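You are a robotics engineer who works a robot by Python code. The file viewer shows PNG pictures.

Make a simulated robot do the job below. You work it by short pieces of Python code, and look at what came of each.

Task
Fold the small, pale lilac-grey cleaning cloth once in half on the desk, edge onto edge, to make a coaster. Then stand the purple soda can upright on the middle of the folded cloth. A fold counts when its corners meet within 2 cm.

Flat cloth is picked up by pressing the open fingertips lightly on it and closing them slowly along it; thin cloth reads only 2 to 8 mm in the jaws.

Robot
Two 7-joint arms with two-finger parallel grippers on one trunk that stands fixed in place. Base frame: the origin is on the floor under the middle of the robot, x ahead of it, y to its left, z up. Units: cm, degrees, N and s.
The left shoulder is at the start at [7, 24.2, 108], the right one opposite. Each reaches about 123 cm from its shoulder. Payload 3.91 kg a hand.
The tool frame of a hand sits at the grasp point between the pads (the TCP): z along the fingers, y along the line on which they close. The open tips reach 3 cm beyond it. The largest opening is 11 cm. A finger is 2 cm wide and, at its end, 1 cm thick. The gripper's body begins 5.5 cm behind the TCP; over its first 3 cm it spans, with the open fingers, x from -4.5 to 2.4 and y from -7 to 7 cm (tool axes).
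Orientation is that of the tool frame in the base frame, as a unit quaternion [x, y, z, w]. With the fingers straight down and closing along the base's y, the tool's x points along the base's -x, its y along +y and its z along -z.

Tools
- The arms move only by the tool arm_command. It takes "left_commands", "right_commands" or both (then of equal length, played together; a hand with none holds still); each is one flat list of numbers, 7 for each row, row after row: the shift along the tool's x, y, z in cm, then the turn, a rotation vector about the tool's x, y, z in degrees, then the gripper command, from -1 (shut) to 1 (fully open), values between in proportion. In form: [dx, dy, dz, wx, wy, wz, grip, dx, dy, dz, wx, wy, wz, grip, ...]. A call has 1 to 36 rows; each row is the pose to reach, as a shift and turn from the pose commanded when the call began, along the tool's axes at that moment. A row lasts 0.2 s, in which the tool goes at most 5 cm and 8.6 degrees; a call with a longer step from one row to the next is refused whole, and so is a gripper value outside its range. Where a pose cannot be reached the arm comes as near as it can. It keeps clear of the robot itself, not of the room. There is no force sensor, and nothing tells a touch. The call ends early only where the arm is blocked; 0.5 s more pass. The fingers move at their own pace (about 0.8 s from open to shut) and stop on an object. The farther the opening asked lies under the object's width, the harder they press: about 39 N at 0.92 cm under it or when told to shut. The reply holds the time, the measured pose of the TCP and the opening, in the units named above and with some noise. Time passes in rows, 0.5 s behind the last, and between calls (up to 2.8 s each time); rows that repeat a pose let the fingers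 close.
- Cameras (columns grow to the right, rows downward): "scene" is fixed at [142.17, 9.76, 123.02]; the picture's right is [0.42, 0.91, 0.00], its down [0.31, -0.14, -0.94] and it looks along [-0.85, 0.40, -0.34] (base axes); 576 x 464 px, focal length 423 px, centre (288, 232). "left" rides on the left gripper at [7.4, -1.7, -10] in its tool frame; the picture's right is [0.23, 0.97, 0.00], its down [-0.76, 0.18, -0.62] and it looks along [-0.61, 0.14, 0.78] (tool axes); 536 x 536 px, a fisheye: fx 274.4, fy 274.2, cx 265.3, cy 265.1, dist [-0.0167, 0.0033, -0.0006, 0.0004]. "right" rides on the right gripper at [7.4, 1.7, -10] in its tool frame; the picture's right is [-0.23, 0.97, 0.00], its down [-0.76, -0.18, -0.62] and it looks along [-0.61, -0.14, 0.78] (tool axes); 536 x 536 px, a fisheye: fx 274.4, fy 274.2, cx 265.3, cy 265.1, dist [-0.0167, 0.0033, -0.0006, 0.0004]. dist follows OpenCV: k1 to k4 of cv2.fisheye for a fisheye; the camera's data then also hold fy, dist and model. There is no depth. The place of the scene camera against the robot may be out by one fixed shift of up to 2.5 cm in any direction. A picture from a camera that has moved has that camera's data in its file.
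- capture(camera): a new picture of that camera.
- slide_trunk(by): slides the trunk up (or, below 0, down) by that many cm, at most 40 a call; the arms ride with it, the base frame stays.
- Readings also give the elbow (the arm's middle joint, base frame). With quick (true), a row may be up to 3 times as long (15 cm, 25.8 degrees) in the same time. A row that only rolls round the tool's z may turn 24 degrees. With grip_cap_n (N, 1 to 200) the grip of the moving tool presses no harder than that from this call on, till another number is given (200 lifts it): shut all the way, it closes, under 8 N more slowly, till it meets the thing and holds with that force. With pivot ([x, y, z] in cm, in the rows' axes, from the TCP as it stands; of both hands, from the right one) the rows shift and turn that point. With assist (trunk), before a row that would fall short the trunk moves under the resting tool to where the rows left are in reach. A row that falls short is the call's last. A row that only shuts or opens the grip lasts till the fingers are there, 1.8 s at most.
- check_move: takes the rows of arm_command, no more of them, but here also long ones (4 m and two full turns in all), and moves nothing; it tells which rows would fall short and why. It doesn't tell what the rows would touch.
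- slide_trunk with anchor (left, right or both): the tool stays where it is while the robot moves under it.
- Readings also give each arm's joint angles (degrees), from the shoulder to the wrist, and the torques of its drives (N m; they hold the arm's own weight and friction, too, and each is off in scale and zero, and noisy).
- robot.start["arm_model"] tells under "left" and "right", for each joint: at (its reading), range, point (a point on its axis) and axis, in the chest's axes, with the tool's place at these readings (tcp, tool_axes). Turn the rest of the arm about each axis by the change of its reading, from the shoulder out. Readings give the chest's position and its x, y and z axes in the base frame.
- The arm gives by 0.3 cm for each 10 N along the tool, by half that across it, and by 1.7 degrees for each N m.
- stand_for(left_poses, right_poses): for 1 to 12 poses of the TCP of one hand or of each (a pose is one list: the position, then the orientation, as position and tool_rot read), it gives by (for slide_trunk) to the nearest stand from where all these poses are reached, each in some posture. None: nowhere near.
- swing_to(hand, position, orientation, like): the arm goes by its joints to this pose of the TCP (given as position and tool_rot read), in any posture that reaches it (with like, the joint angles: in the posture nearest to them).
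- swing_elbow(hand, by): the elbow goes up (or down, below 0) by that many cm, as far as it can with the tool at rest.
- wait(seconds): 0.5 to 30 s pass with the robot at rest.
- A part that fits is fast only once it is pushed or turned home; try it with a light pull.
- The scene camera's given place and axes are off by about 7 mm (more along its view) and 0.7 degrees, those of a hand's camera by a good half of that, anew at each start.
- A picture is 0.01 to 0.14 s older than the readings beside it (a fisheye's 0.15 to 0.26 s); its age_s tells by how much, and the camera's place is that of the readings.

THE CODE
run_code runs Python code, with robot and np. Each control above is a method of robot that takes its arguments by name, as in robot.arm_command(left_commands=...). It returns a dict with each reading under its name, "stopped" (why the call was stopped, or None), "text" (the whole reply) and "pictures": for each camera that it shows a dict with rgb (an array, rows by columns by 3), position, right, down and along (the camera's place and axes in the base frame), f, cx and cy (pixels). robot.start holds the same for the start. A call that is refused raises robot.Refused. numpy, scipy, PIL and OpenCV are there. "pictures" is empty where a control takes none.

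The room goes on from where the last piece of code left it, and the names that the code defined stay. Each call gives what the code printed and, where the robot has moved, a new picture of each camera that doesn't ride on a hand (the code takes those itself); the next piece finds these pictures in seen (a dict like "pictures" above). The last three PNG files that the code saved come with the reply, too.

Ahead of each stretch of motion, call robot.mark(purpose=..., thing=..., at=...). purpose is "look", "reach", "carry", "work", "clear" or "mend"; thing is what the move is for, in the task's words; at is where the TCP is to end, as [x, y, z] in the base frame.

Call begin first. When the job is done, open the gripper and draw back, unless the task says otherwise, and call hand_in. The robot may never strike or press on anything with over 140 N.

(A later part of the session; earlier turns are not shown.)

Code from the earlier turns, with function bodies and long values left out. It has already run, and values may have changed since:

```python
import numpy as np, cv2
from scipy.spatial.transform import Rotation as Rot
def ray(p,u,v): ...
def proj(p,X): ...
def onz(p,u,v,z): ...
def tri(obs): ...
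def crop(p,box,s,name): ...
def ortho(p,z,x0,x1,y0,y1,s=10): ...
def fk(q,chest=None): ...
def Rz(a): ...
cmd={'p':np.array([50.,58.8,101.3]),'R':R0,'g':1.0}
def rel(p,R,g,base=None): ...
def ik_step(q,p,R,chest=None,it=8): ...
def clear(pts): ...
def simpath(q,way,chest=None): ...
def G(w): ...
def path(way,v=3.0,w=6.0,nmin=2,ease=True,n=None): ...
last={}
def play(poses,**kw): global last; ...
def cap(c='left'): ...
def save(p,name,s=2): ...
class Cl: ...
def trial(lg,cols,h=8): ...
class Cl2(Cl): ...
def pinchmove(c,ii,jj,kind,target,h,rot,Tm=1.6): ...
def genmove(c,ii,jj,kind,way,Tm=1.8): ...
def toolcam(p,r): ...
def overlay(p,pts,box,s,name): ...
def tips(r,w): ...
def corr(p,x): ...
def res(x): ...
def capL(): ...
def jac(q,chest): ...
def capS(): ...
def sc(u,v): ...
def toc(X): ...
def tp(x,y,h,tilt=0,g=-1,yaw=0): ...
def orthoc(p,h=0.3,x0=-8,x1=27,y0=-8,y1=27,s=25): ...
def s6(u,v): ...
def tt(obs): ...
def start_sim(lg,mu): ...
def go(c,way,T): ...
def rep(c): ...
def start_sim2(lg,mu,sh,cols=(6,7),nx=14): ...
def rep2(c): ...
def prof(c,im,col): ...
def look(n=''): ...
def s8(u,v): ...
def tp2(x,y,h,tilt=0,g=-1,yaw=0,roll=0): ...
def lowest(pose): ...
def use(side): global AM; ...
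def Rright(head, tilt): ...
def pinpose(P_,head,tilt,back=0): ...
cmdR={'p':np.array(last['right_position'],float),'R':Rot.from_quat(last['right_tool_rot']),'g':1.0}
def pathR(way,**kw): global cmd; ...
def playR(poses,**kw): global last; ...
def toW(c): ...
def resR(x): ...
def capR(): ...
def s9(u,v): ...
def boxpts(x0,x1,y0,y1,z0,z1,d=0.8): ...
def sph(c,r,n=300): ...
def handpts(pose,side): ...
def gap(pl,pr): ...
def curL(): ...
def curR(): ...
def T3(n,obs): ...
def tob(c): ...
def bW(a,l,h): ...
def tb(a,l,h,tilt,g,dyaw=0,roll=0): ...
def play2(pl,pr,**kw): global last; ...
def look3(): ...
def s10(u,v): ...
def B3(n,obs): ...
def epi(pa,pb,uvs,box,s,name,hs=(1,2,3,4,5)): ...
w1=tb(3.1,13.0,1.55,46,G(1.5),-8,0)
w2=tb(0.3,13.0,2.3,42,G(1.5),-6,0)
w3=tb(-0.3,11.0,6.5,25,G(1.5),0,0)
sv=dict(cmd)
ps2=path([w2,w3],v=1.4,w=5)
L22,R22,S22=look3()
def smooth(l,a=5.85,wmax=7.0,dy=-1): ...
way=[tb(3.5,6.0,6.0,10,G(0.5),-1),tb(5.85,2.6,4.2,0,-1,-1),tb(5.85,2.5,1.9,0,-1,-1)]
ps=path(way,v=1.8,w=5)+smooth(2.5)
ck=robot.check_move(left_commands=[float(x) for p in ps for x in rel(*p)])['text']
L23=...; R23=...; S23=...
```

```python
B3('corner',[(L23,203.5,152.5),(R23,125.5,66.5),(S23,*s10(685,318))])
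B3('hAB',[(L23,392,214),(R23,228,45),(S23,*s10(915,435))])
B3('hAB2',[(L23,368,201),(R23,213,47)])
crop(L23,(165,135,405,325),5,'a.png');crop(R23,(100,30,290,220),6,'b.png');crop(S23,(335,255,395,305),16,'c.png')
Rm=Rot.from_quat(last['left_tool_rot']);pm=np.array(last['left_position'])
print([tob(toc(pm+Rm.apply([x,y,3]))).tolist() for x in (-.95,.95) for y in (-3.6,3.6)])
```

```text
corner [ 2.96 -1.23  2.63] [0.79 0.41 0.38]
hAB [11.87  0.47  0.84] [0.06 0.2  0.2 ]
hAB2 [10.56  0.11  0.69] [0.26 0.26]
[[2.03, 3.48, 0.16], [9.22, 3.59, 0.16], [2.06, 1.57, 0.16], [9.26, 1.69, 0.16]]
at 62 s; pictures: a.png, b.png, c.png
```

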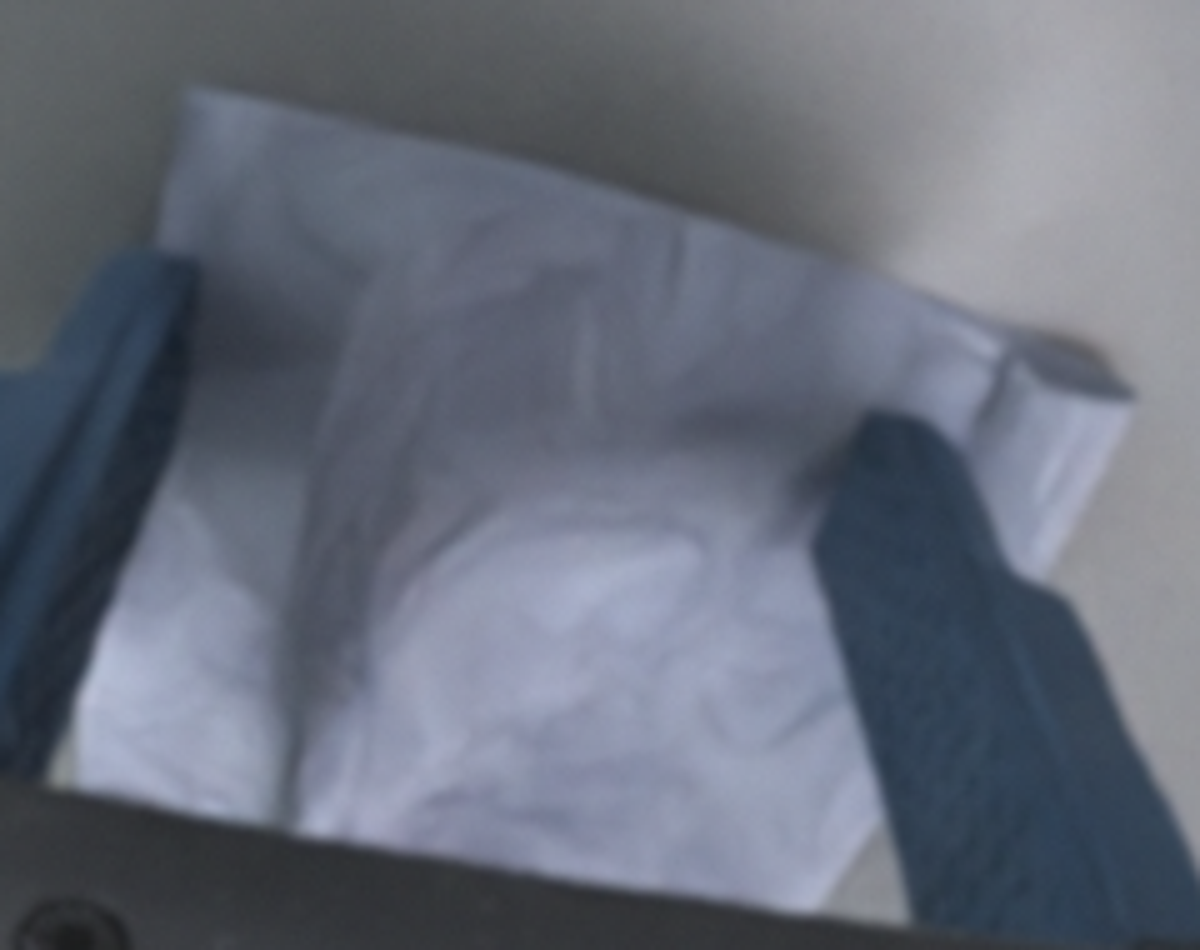

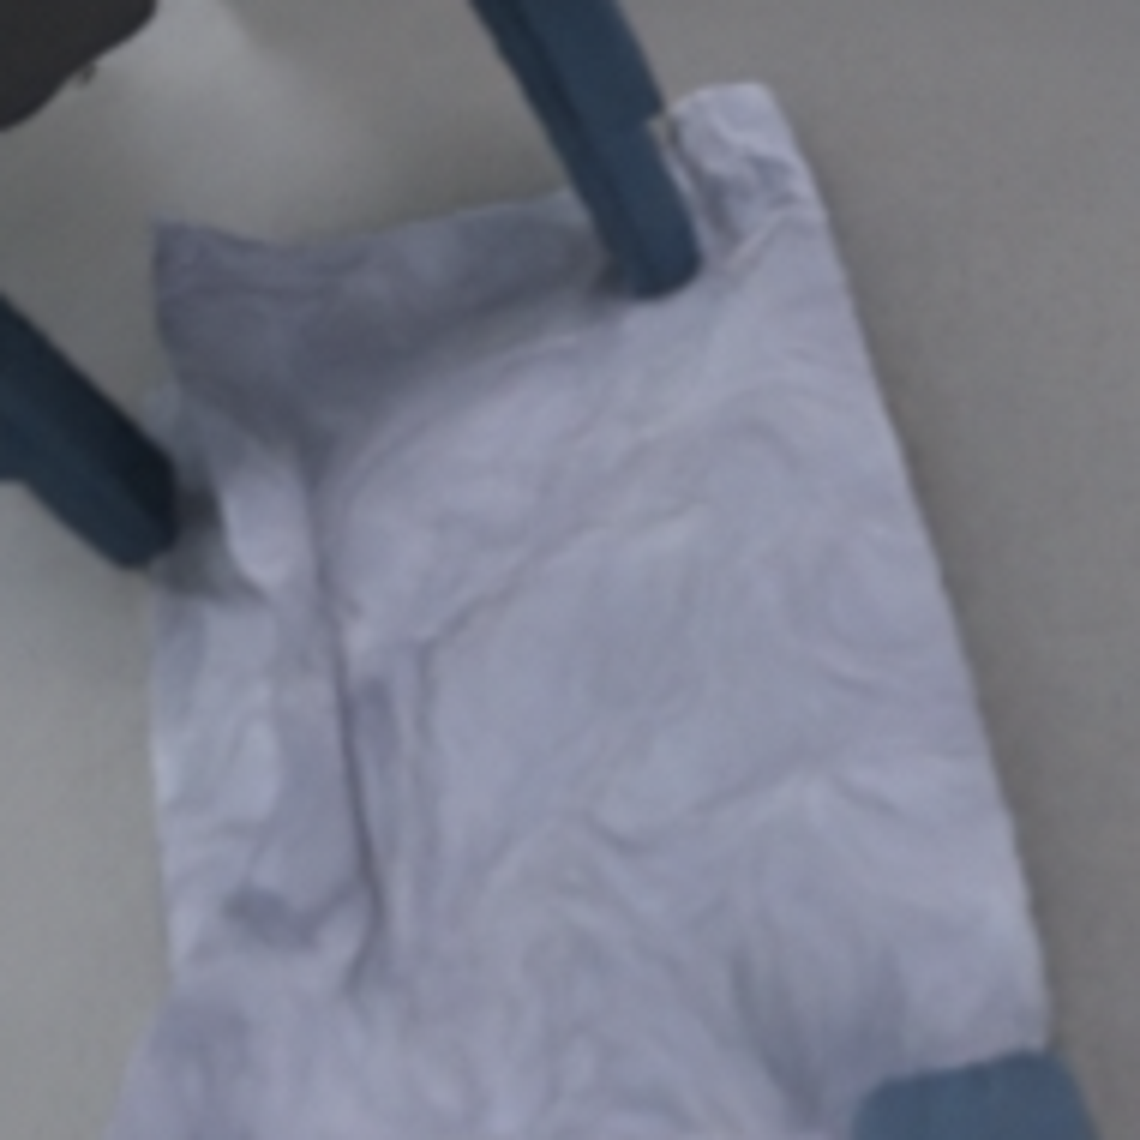

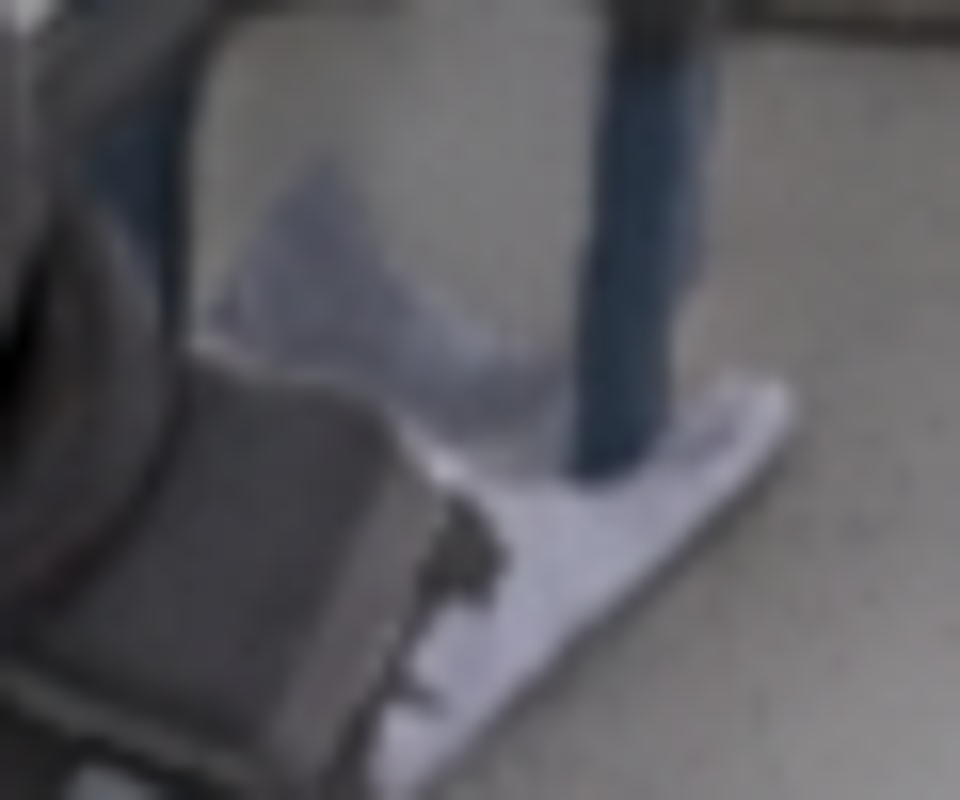

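```python
B3('B_RS',[(R23,125.8,65.5),(S23,335+325/16-.5,255+150/16-.5)])
B3('B_LR',[(R23,125.8,65.5),(L23,203,152)])
print('L corner',[tob(toc(onz(L23,203,152,75+h))).tolist() for h in (0.5,1,2,3,4)])
print('R corner',[tob(toc(onz(R23,125.8,65.5,75+h))).tolist() for h in (1,2,3,4)])
print('A?',tob(toc(onz(R23,125,94,75.4))),'AD',[tob(toc(onz(R23,*k,75.3))).tolist() for k in ((125,135),(126,165),(128,188))])
epi(L23,R23,((203,152),(232,189),(224,250),(222,290),(262,165)),(100,30,260,220),6,'a.png',hs=(0.5,1,2,3,4))
```

```text
B_RS [3.81 0.14 3.37] [0.07 0.07]
B_LR [ 2.81 -1.22  2.71] [0.64 0.64]
L corner [[1.79, -0.43, 0.5], [1.88, -0.58, 1.0], [2.05, -0.87, 2.0], [2.23, -1.16, 3.0], [2.4, -1.45, 4.0]]
R corner [[2.56, -4.13, 1.0], [3.11, -2.36, 2.0], [3.65, -0.58, 3.0], [4.2, 1.2, 4.0]]
A? [ 1.95 -0.28  0.4 ] AD [[1.51, 4.88, 0.3], [1.25, 7.95, 0.3], [1.12, 10.04, 0.3]]
(203, 152) [[1.79, -0.43, 0.5], [1.88, -0.58, 1.0], [2.05, -0.87, 2.0], [2.23, -1.16, 3.0], [2.4, -1.45, 4.0]]
(232, 189) [[3.46, 1.22, 0.5], [3.48, 1.0, 1.0], [3.52, 0.58, 2.0], [3.56, 0.15, 3.0], [3.59, -0.27, 4.0]]
(224, 250) [[3.57, 4.94, 0.5], [3.58, 4.58, 1.0], [3.62, 3.86, 2.0], [3.65, 3.13, 3.0], [3.67, 2.41, 4.0]]
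(222, 290) [[3.81, 8.04, 0.5], [3.82, 7.55, 1.0], [3.84, 6.58, 2.0], [3.85, 5.61, 3.0], [3.86, 4.64, 4.0]]
(262, 165) [[4.64, -0.29, 0.5], [4.61, -0.44, 1.0], [4.55, -0.75, 2.0], [4.5, -1.05, 3.0], [4.45, -1.36, 4.0]]
at 62 s; pictures: a.png
```

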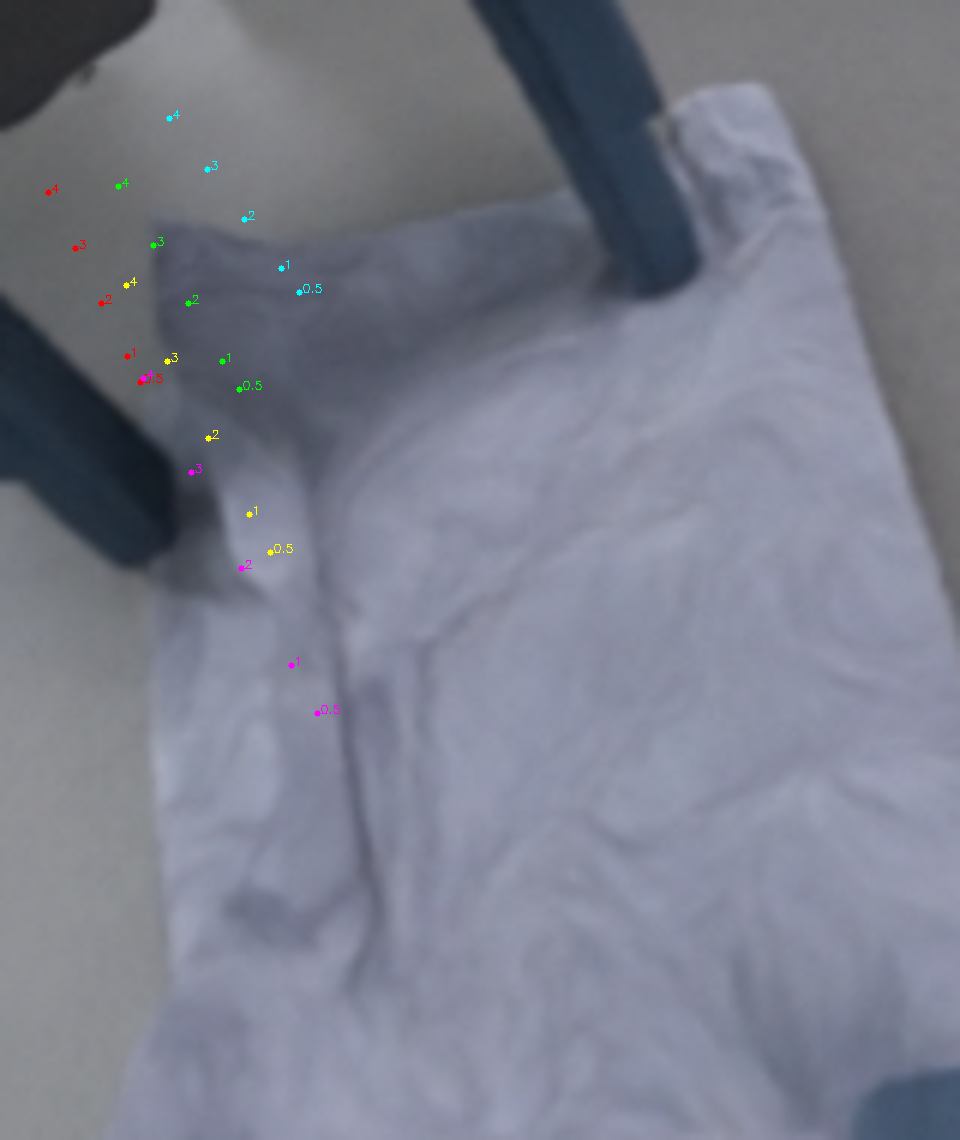

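```python
way=[tb(5.85,2.5,2.0,0,G(7.0),-1),tb(5.5,2.9,4.2,0,G(6.5),14),tb(4.6,3.6,4.3,0,G(4.6),87)]
simpath(last['left_joint angles'],[(p.round(1).tolist(),R) for p,R,g in way])
ps=path(way,v=2.0,w=7)
ck=robot.check_move(left_commands=[float(x) for p in ps for x in rel(*p)])['text'];print(len(ps),ck,min(gap(a,curR())[0] for a in ps))
if 'every row is in reach' in ck:
    robot.mark(purpose='reach',thing='cleaning cloth (standing flap)',at=[float(k) for k in ps[-1][0]])
    r=play(ps)
    L24,R24,S24=look3()
```

```text
[61.2, 66.8, 80.0] [-27. 120.  -8. 105. 112. -50. -42.] elbow [ 22.  71. 130.] {'big': 18.7, 'green': 20.4, 'straw': 19.3, 'cup': 23.6}
[61.1, 66.3, 82.2] [-25. 123. -10. 106. 116. -49. -28.] elbow [ 22.  70. 133.] {'big': 20.3, 'green': 22.3, 'straw': 20.7, 'cup': 25.1}
[60.8, 65.2, 82.3] [-29. 136. -17. 107. 133. -37.  35.] elbow [ 29.  63. 139.] {'big': 21.9, 'green': 24.7, 'straw': 22.8, 'cup': 25.6}
18 every row is in reach (8.3, 'body', 'cam')
stopped None t 66.7 pos [60.74, 65.18, 82.59] err [-0.1   0.03  0.29] rot err [-0.2  0.3  0.3] w 4.6
 elbow [26.12, 64.05, 139.31] q [-25.6, 133.5, -16.3, 108.7, 127.6, -39.8, 39.4] tau [25.35, 33.18, 10.37, -5.98, 0.2, -0.08, 0.18] chest [1.0, 0.75, 107.92]
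at 67 s; pictures: scene, a.png, b.png, c.png
```

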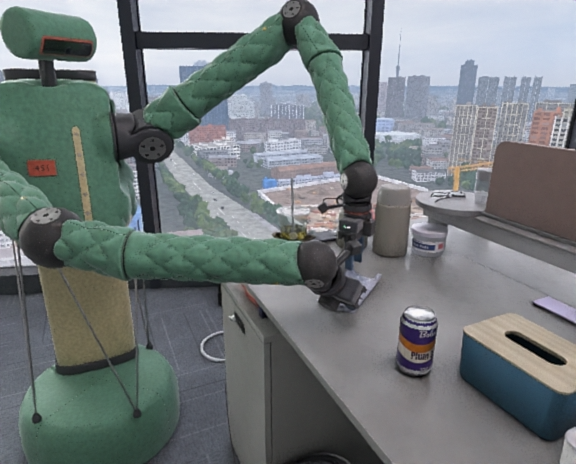

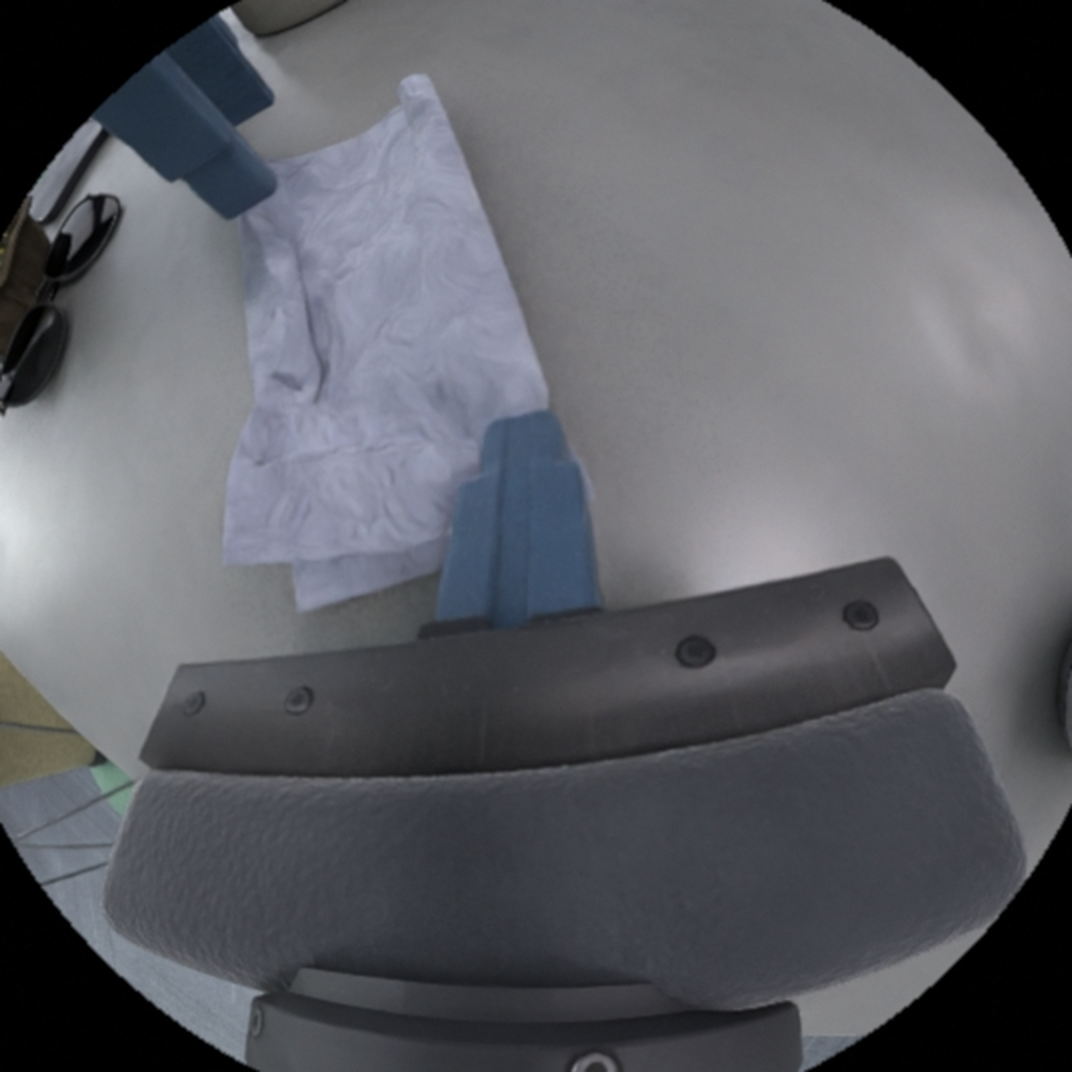

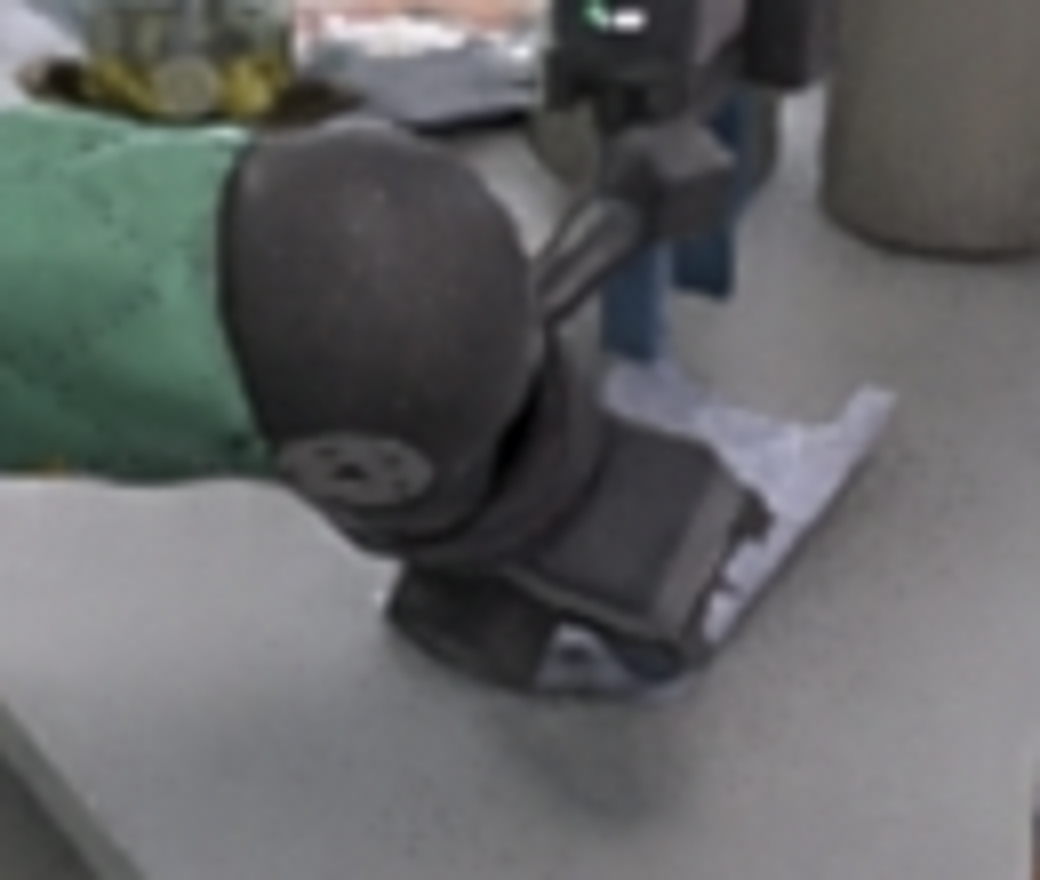

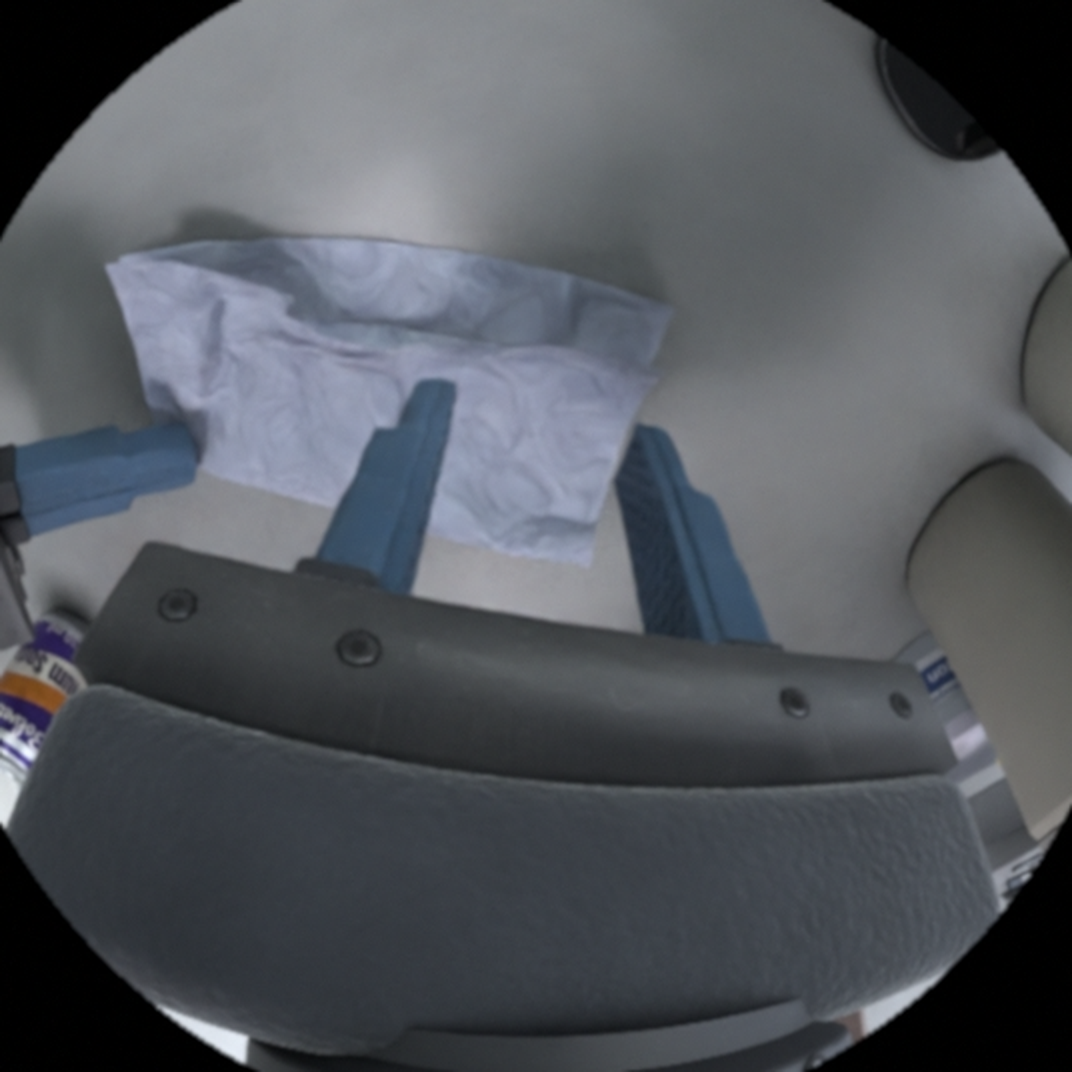

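```python
B3('hAB',[(L24,295,284),(R24,212,37),(S24,*s10(895,393))])
B3('C',[(L24,52.5,132.5),(R24,111,281.5)])
print('A',tob(toc(onz(L24,336,154,75.55))),'B',[tob(toc(onz(L24,329,189,75+h))).tolist() for h in (1,2,3,4)])
print('AD',[tob(toc(onz(L24,*k,75.4))).tolist() for k in ((285,137),(230,125),(170,119),(120,120))])
print('D',[tob(toc(onz(R24,149,305,75+h))).tolist() for h in (.5,1,1.5)])
epi(L24,R24,((329,189),(270,173),(215,170),(170,169),(143,152)),(100,30,260,240),6,'a.png',hs=(0.5,1,2,3))
crop(L24,(40,100,350,300),4,'b.png')
```

```text
hAB [11.01  0.41  2.2 ] [0.02 0.09 0.07]
C [ 0.97 17.28  3.85] [0.02 0.02]
A [ 1.33 -0.06  0.55] B [[3.65, -0.17, 1.0], [3.31, 0.16, 2.0], [2.96, 0.48, 3.0], [2.61, 0.81, 4.0]]
AD [[1.03, 3.32, 0.4], [0.85, 6.75, 0.4], [0.84, 10.58, 0.4], [1.01, 14.15, 0.4]]
D [[0.84, 18.63, 0.5], [1.15, 18.72, 1.0], [1.48, 18.81, 1.5]]
(329, 189) [[3.82, -0.33, 0.5], [3.65, -0.17, 1.0], [3.31, 0.16, 2.0], [2.96, 0.48, 3.0]]
(270, 173) [[3.55, 3.76, 0.5], [3.39, 3.8, 1.0], [3.05, 3.88, 2.0], [2.72, 3.97, 3.0]]
(215, 170) [[3.92, 7.28, 0.5], [3.76, 7.22, 1.0], [3.4, 7.1, 2.0], [3.05, 6.97, 3.0]]
(170, 169) [[4.22, 10.33, 0.5], [4.04, 10.17, 1.0], [3.67, 9.87, 2.0], [3.3, 9.56, 3.0]]
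(143, 152) [[3.17, 12.31, 0.5], [3.01, 12.1, 1.0], [2.71, 11.67, 2.0], [2.4, 11.25, 3.0]]
at 67 s; pictures: a.png, b.png
```

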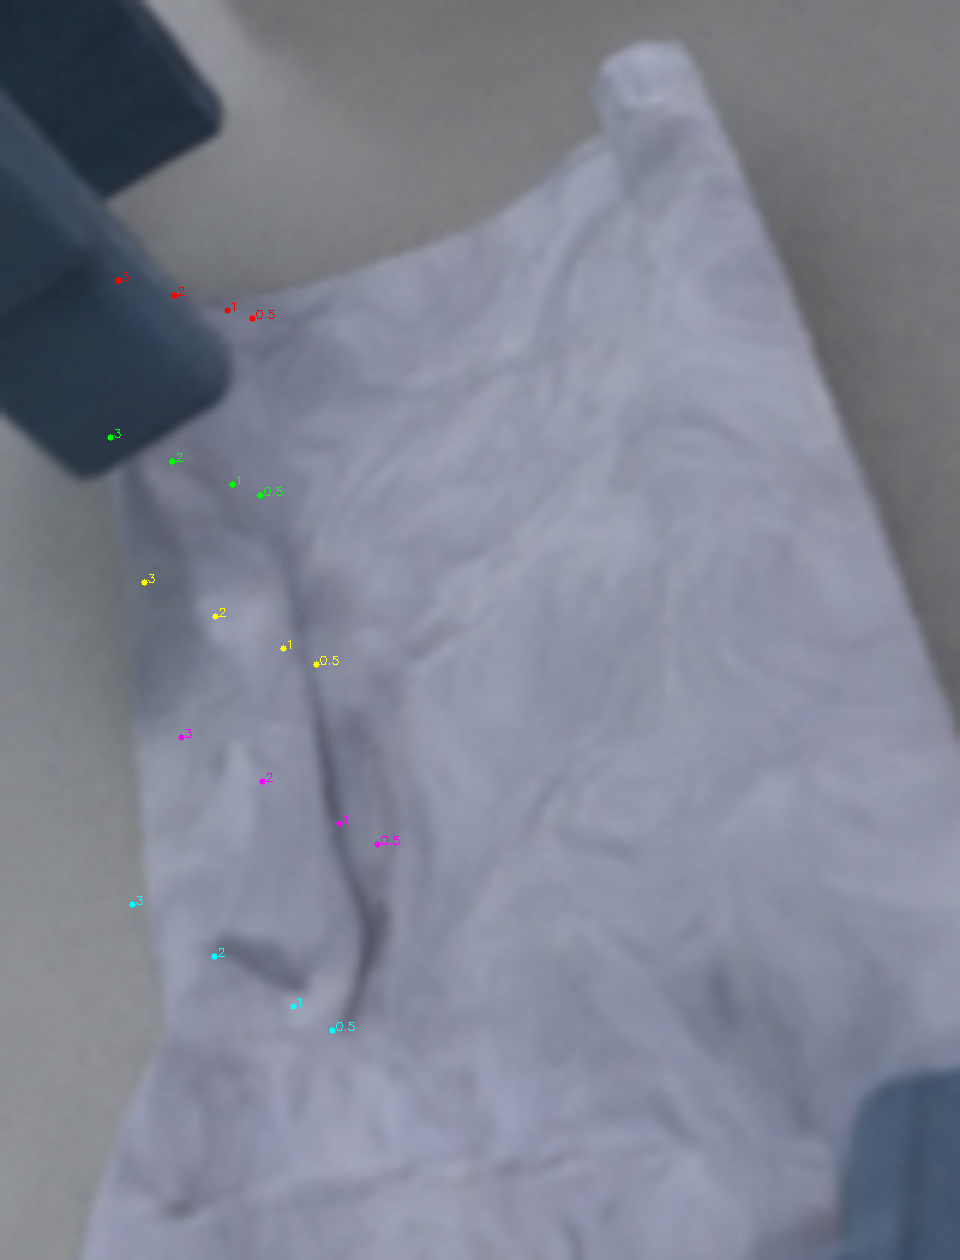

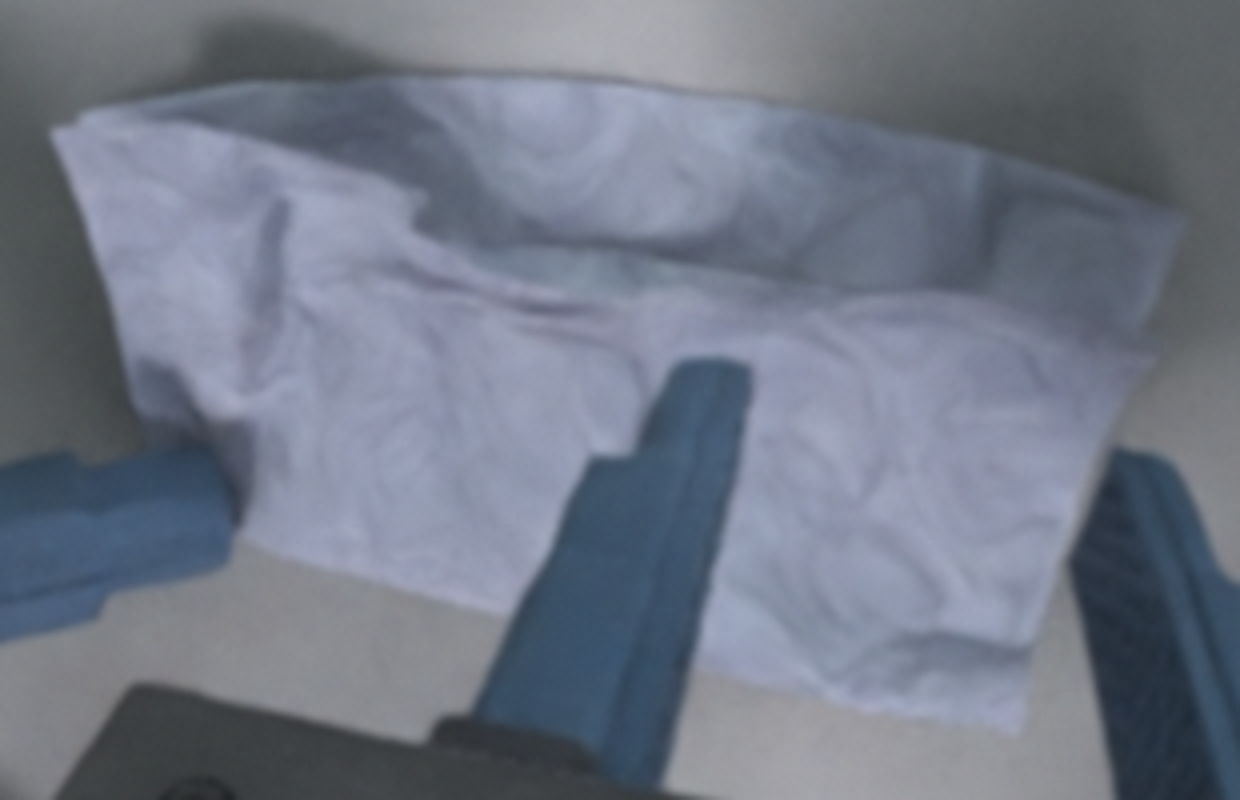

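```python
def pressrows(l,w,prof,dy=88): return [tb(a,l,h-0.29,0,G(w),dy) for a,h in prof]
ps=pressrows(4.1,4.8,((4.2,3.6),(3.9,2.8),(3.55,2.25),(3.0,1.8),(2.6,1.25),(2.4,0.65),(2.35,0.25),(2.35,0.05),(2.35,0.05)))
robot.mark(purpose='work',thing='cleaning cloth (press the flap flat)',at=[float(k) for k in ps[-1][0]])
r=play(ps)
L25,R25,S25=look3()
```

```text
stopped None t 68.7 pos [59.28, 63.29, 78.13] err [-0.07 -0.1   0.37] rot err [ 0.2  0.2 -0. ] w 4.78
 elbow [28.6, 63.57, 138.16] q [-30.1, 134.3, -16.3, 111.1, 125.1, -33.8, 43.8] tau [24.89, 29.9, 8.55, -4.77, 0.22, 0.15, 0.07] chest [0.99, 0.72, 107.94]
at 69 s; pictures: scene, a.png, b.png, c.png
```

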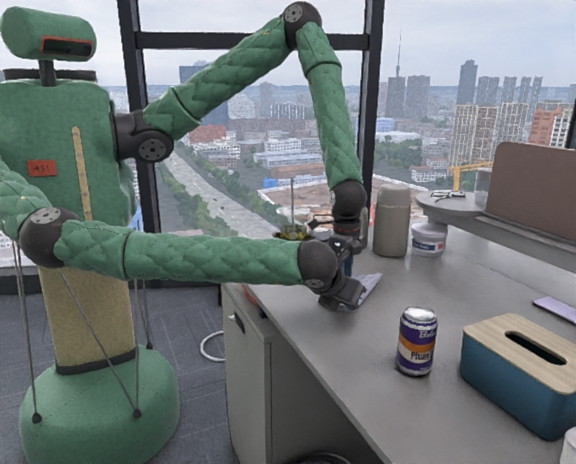

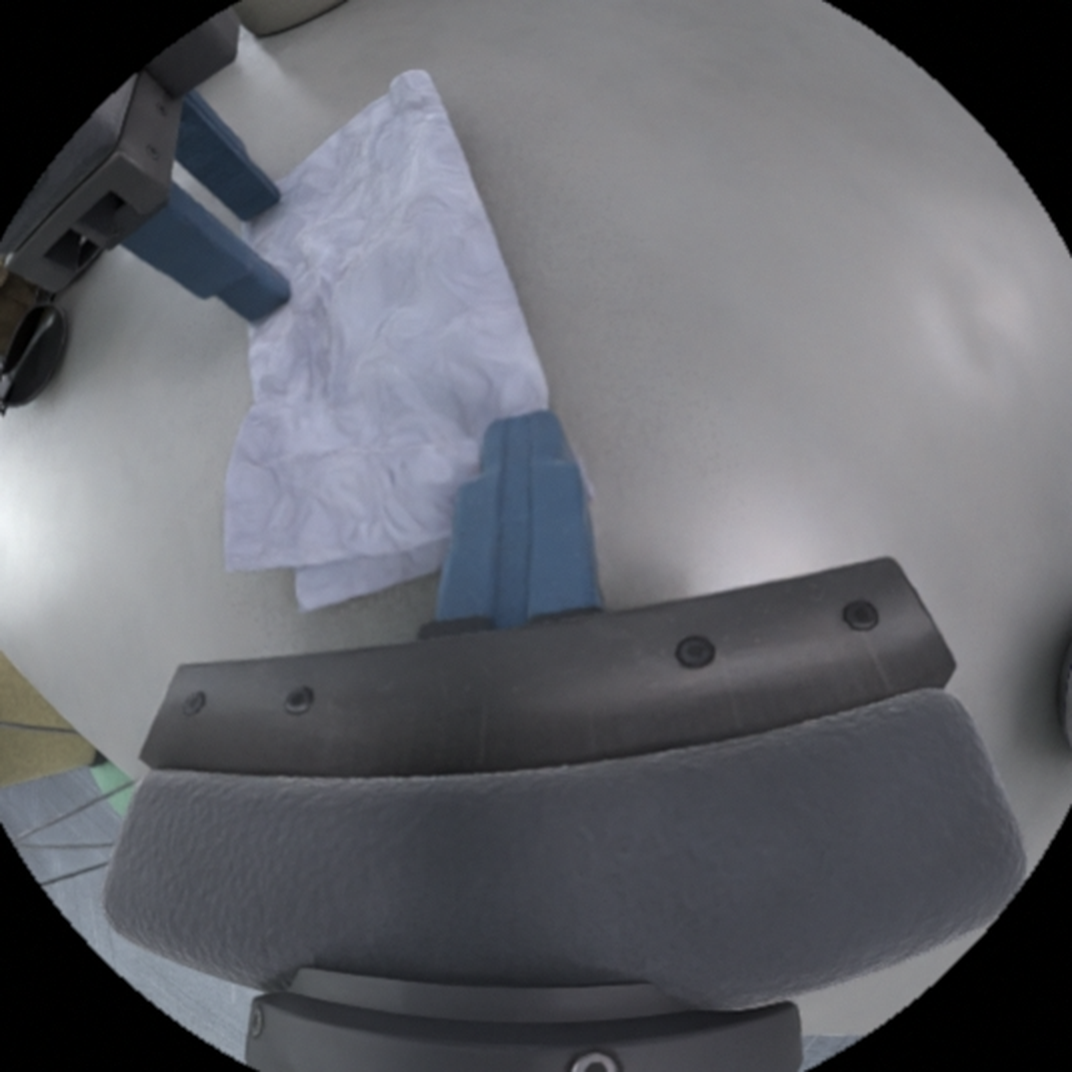

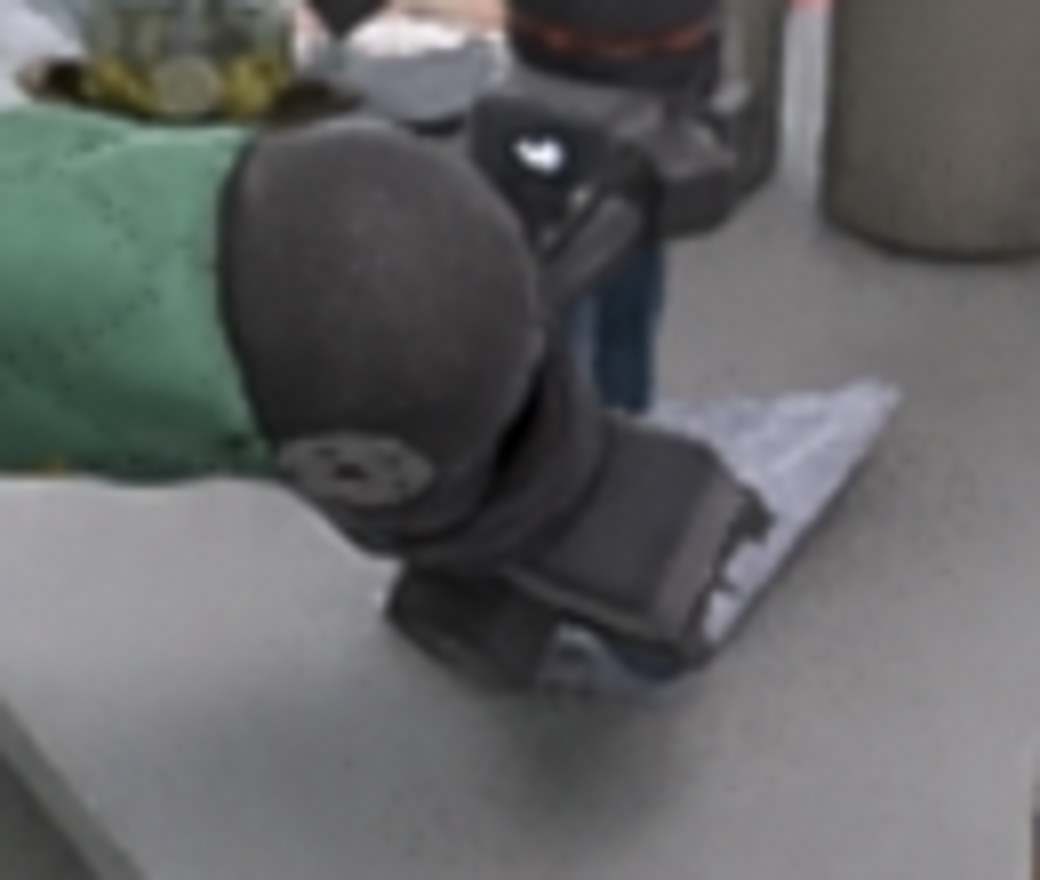

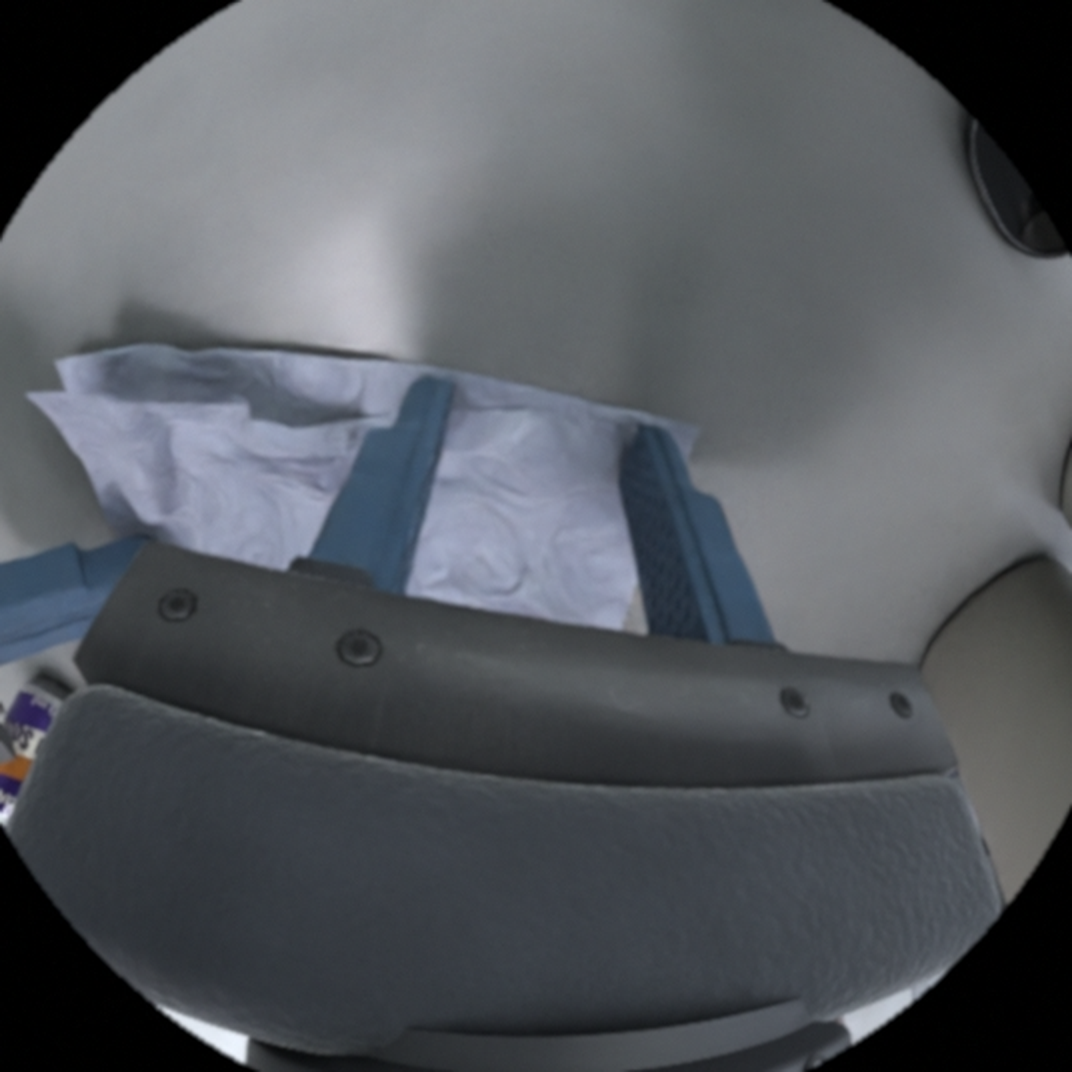

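```python
way=[pinpose(bW(9.0,17.5,2.5),115,44),pinpose(bW(6.5,17.2,4.9),114,41),pinpose(bW(2.8,16.8,4.2),113,38),pinpose(bW(2.1,17.2,1.8),113,38),pinpose(bW(1.8,17.5,-0.22),113,38)]
ps=pathR(way,v=1.5,w=4)
ck=robot.check_move(right_commands=[float(x) for p in ps for x in rel(*p,base=cmdR)])['text'];print(ck,min(gap(curL(),a)[0] for a in ps))
if 'every row is in reach' in ck:
    robot.mark(purpose='work',thing='cleaning cloth (press the far corner flat)',at=[float(k) for k in ps[-1][0]])
    r=playR(ps)
    L26,R26,S26=look3()
```

```text
every row is in reach (4.6, 'body', 'fing')
stopped None t 71.6 pos [67.3, 51.28, 78.05] err [-0.17 -0.11  0.32] rot err [-0.  -0.2  0.1] w 0.0
 elbow [57.52, -8.14, 96.69] q [77.7, -13.5, -89.9, 64.7, 102.1, -56.9, 137.3] tau [53.96, -7.02, 20.02, 4.2, 0.66, 0.41, 0.16] chest [0.98, 0.48, 107.9] left [59.3, 63.29, 78.13] 4.78
at 72 s; pictures: scene, a.png, b.png, c.png
```

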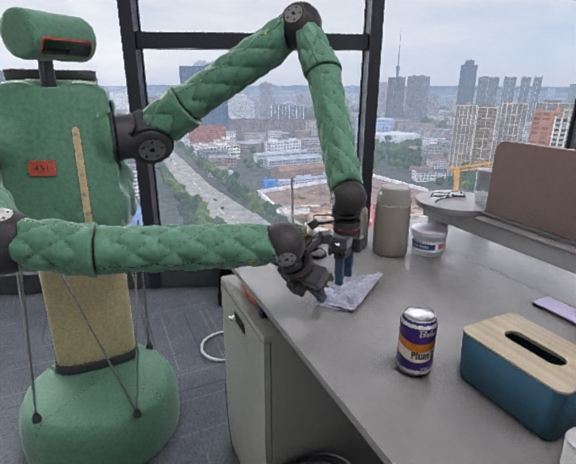

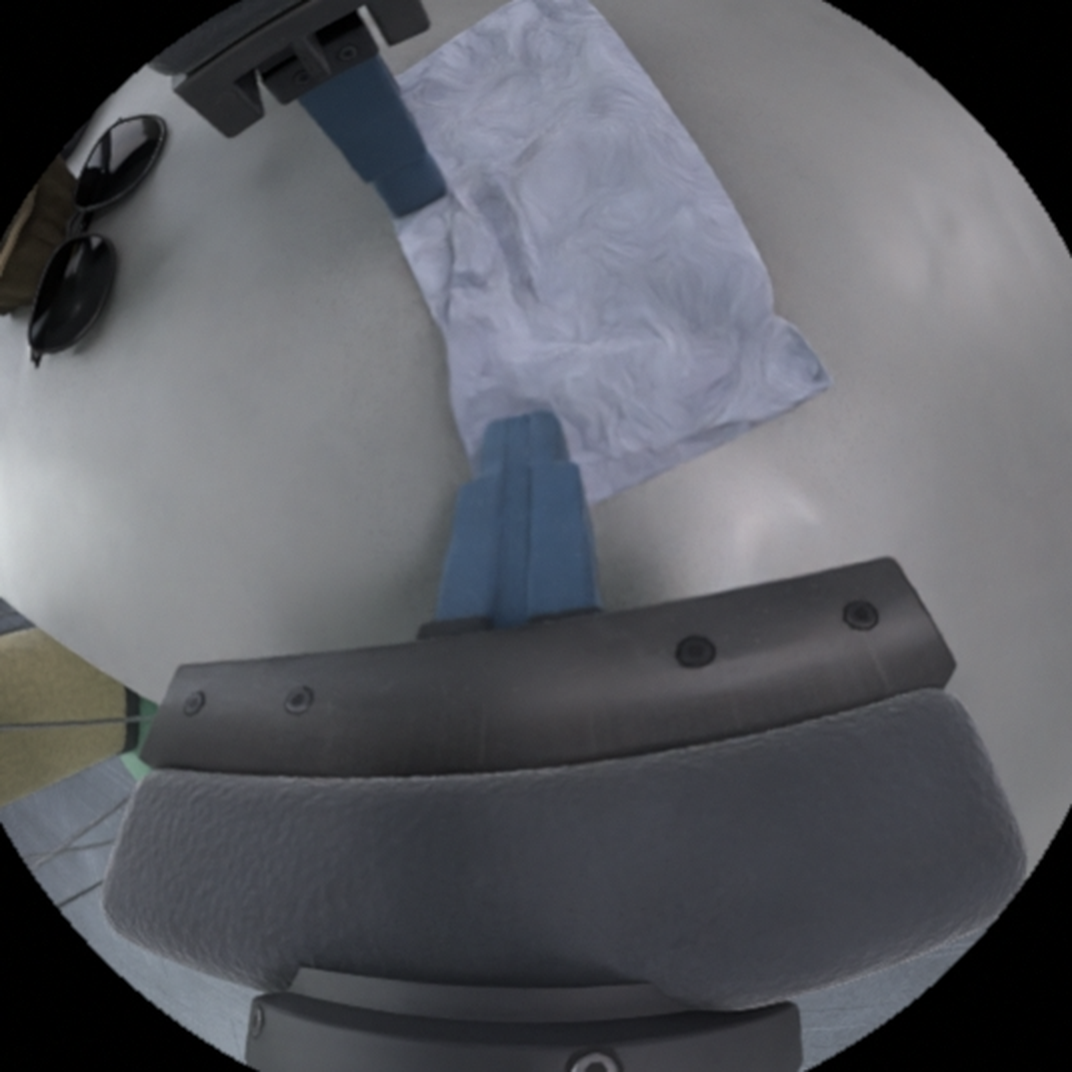

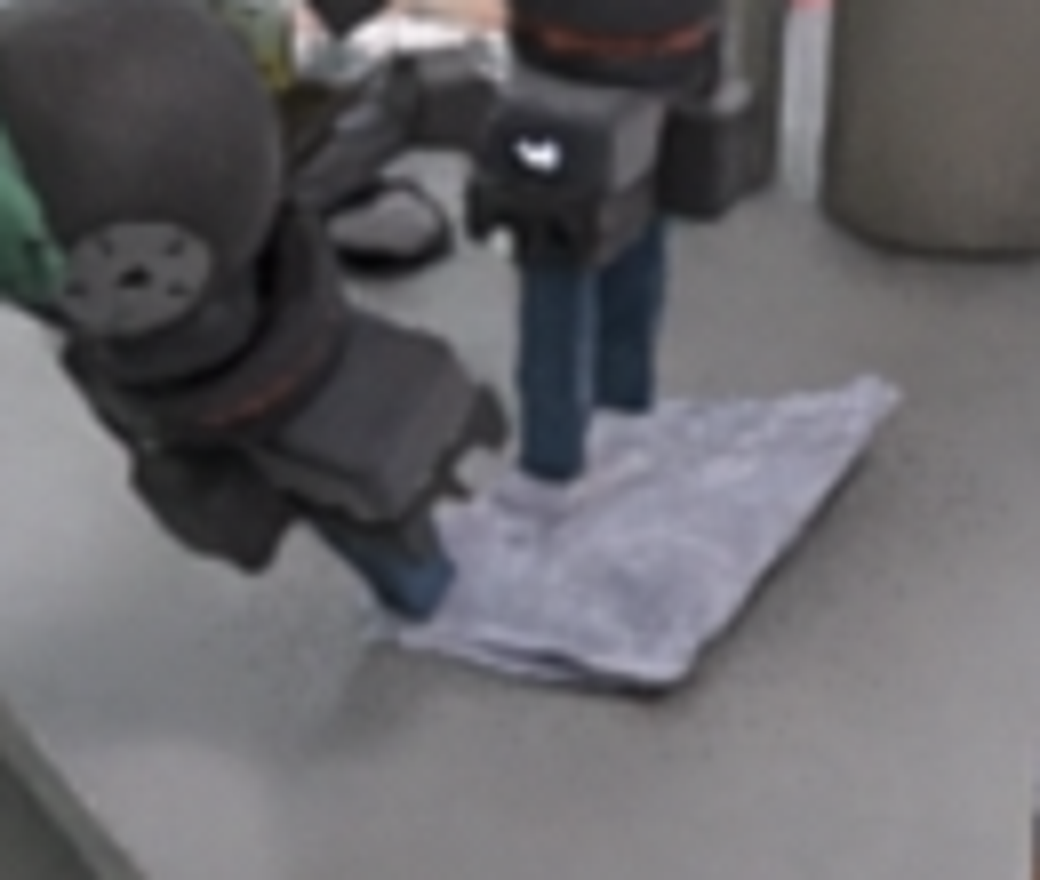

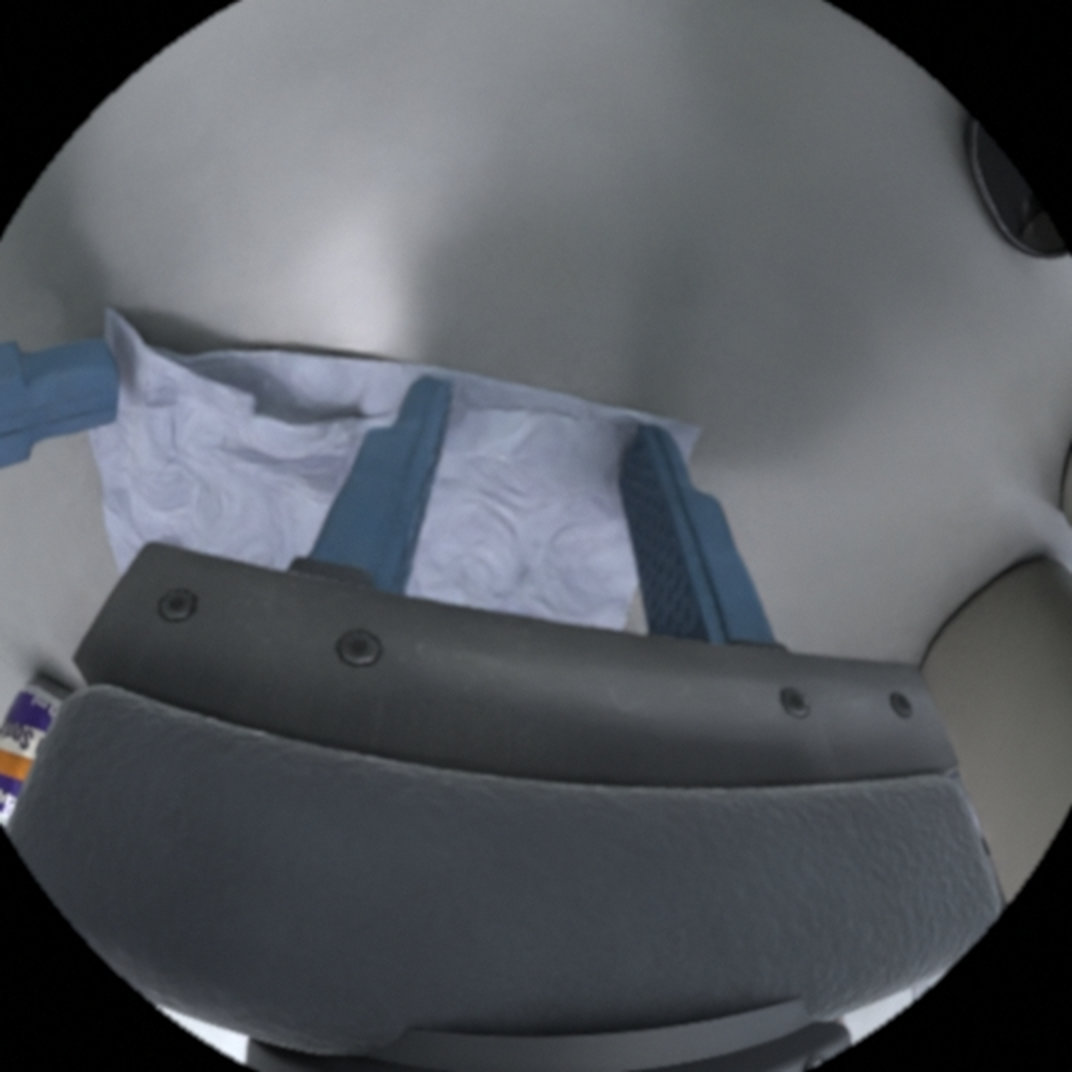

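```python
pl=path([tb(2.35,4.1,2.5,0,G(4.8),88),tb(6.5,5.5,9.0,0,G(4.8),88)],n=8)
pr=pathR([pinpose(bW(1.8,17.7,2.5),113,38),pinpose(bW(2.5,21.5,7.5),113,38)],n=8)
print(min(gap(a,b)[0] for a,b in zip(pl,pr)))
robot.mark(purpose='clear',thing='cleaning cloth',at=[float(k) for k in pl[-1][0]])
r=play2(pl,pr)
L27,R27,S27=look3()
```

```text
(5.8, 'body', 'cam')
left [63.42, 64.72, 87.3] err [-0.08 -0.07  0.3 ] rot [ 0.1  0.3 -0. ] w 4.79 q [-22.8, 132.4, -12.5, 106.5, 127.1, -46.9, 41.2] tau [26.02, 34.2, 12.1, -7.99, 0.0, 0.26, 0.06]
right [70.24, 48.55, 85.89] err [-0.21 -0.09  0.44] rot [-0.1 -0.1  0.1] w 0.0 q [82.4, -10.8, -86.8, 66.2, 105.4, -61.0, 137.3] tau [55.56, -4.46, 20.69, 4.46, 0.39, 0.44, 0.04]
stopped None t 73.7 chest [1.03, 0.49, 107.92] {'big': 26.1, 'green': 28.9, 'straw': 25.9, 'cup': 30.5}
at 74 s; pictures: scene, a.png, b.png, c.png
```

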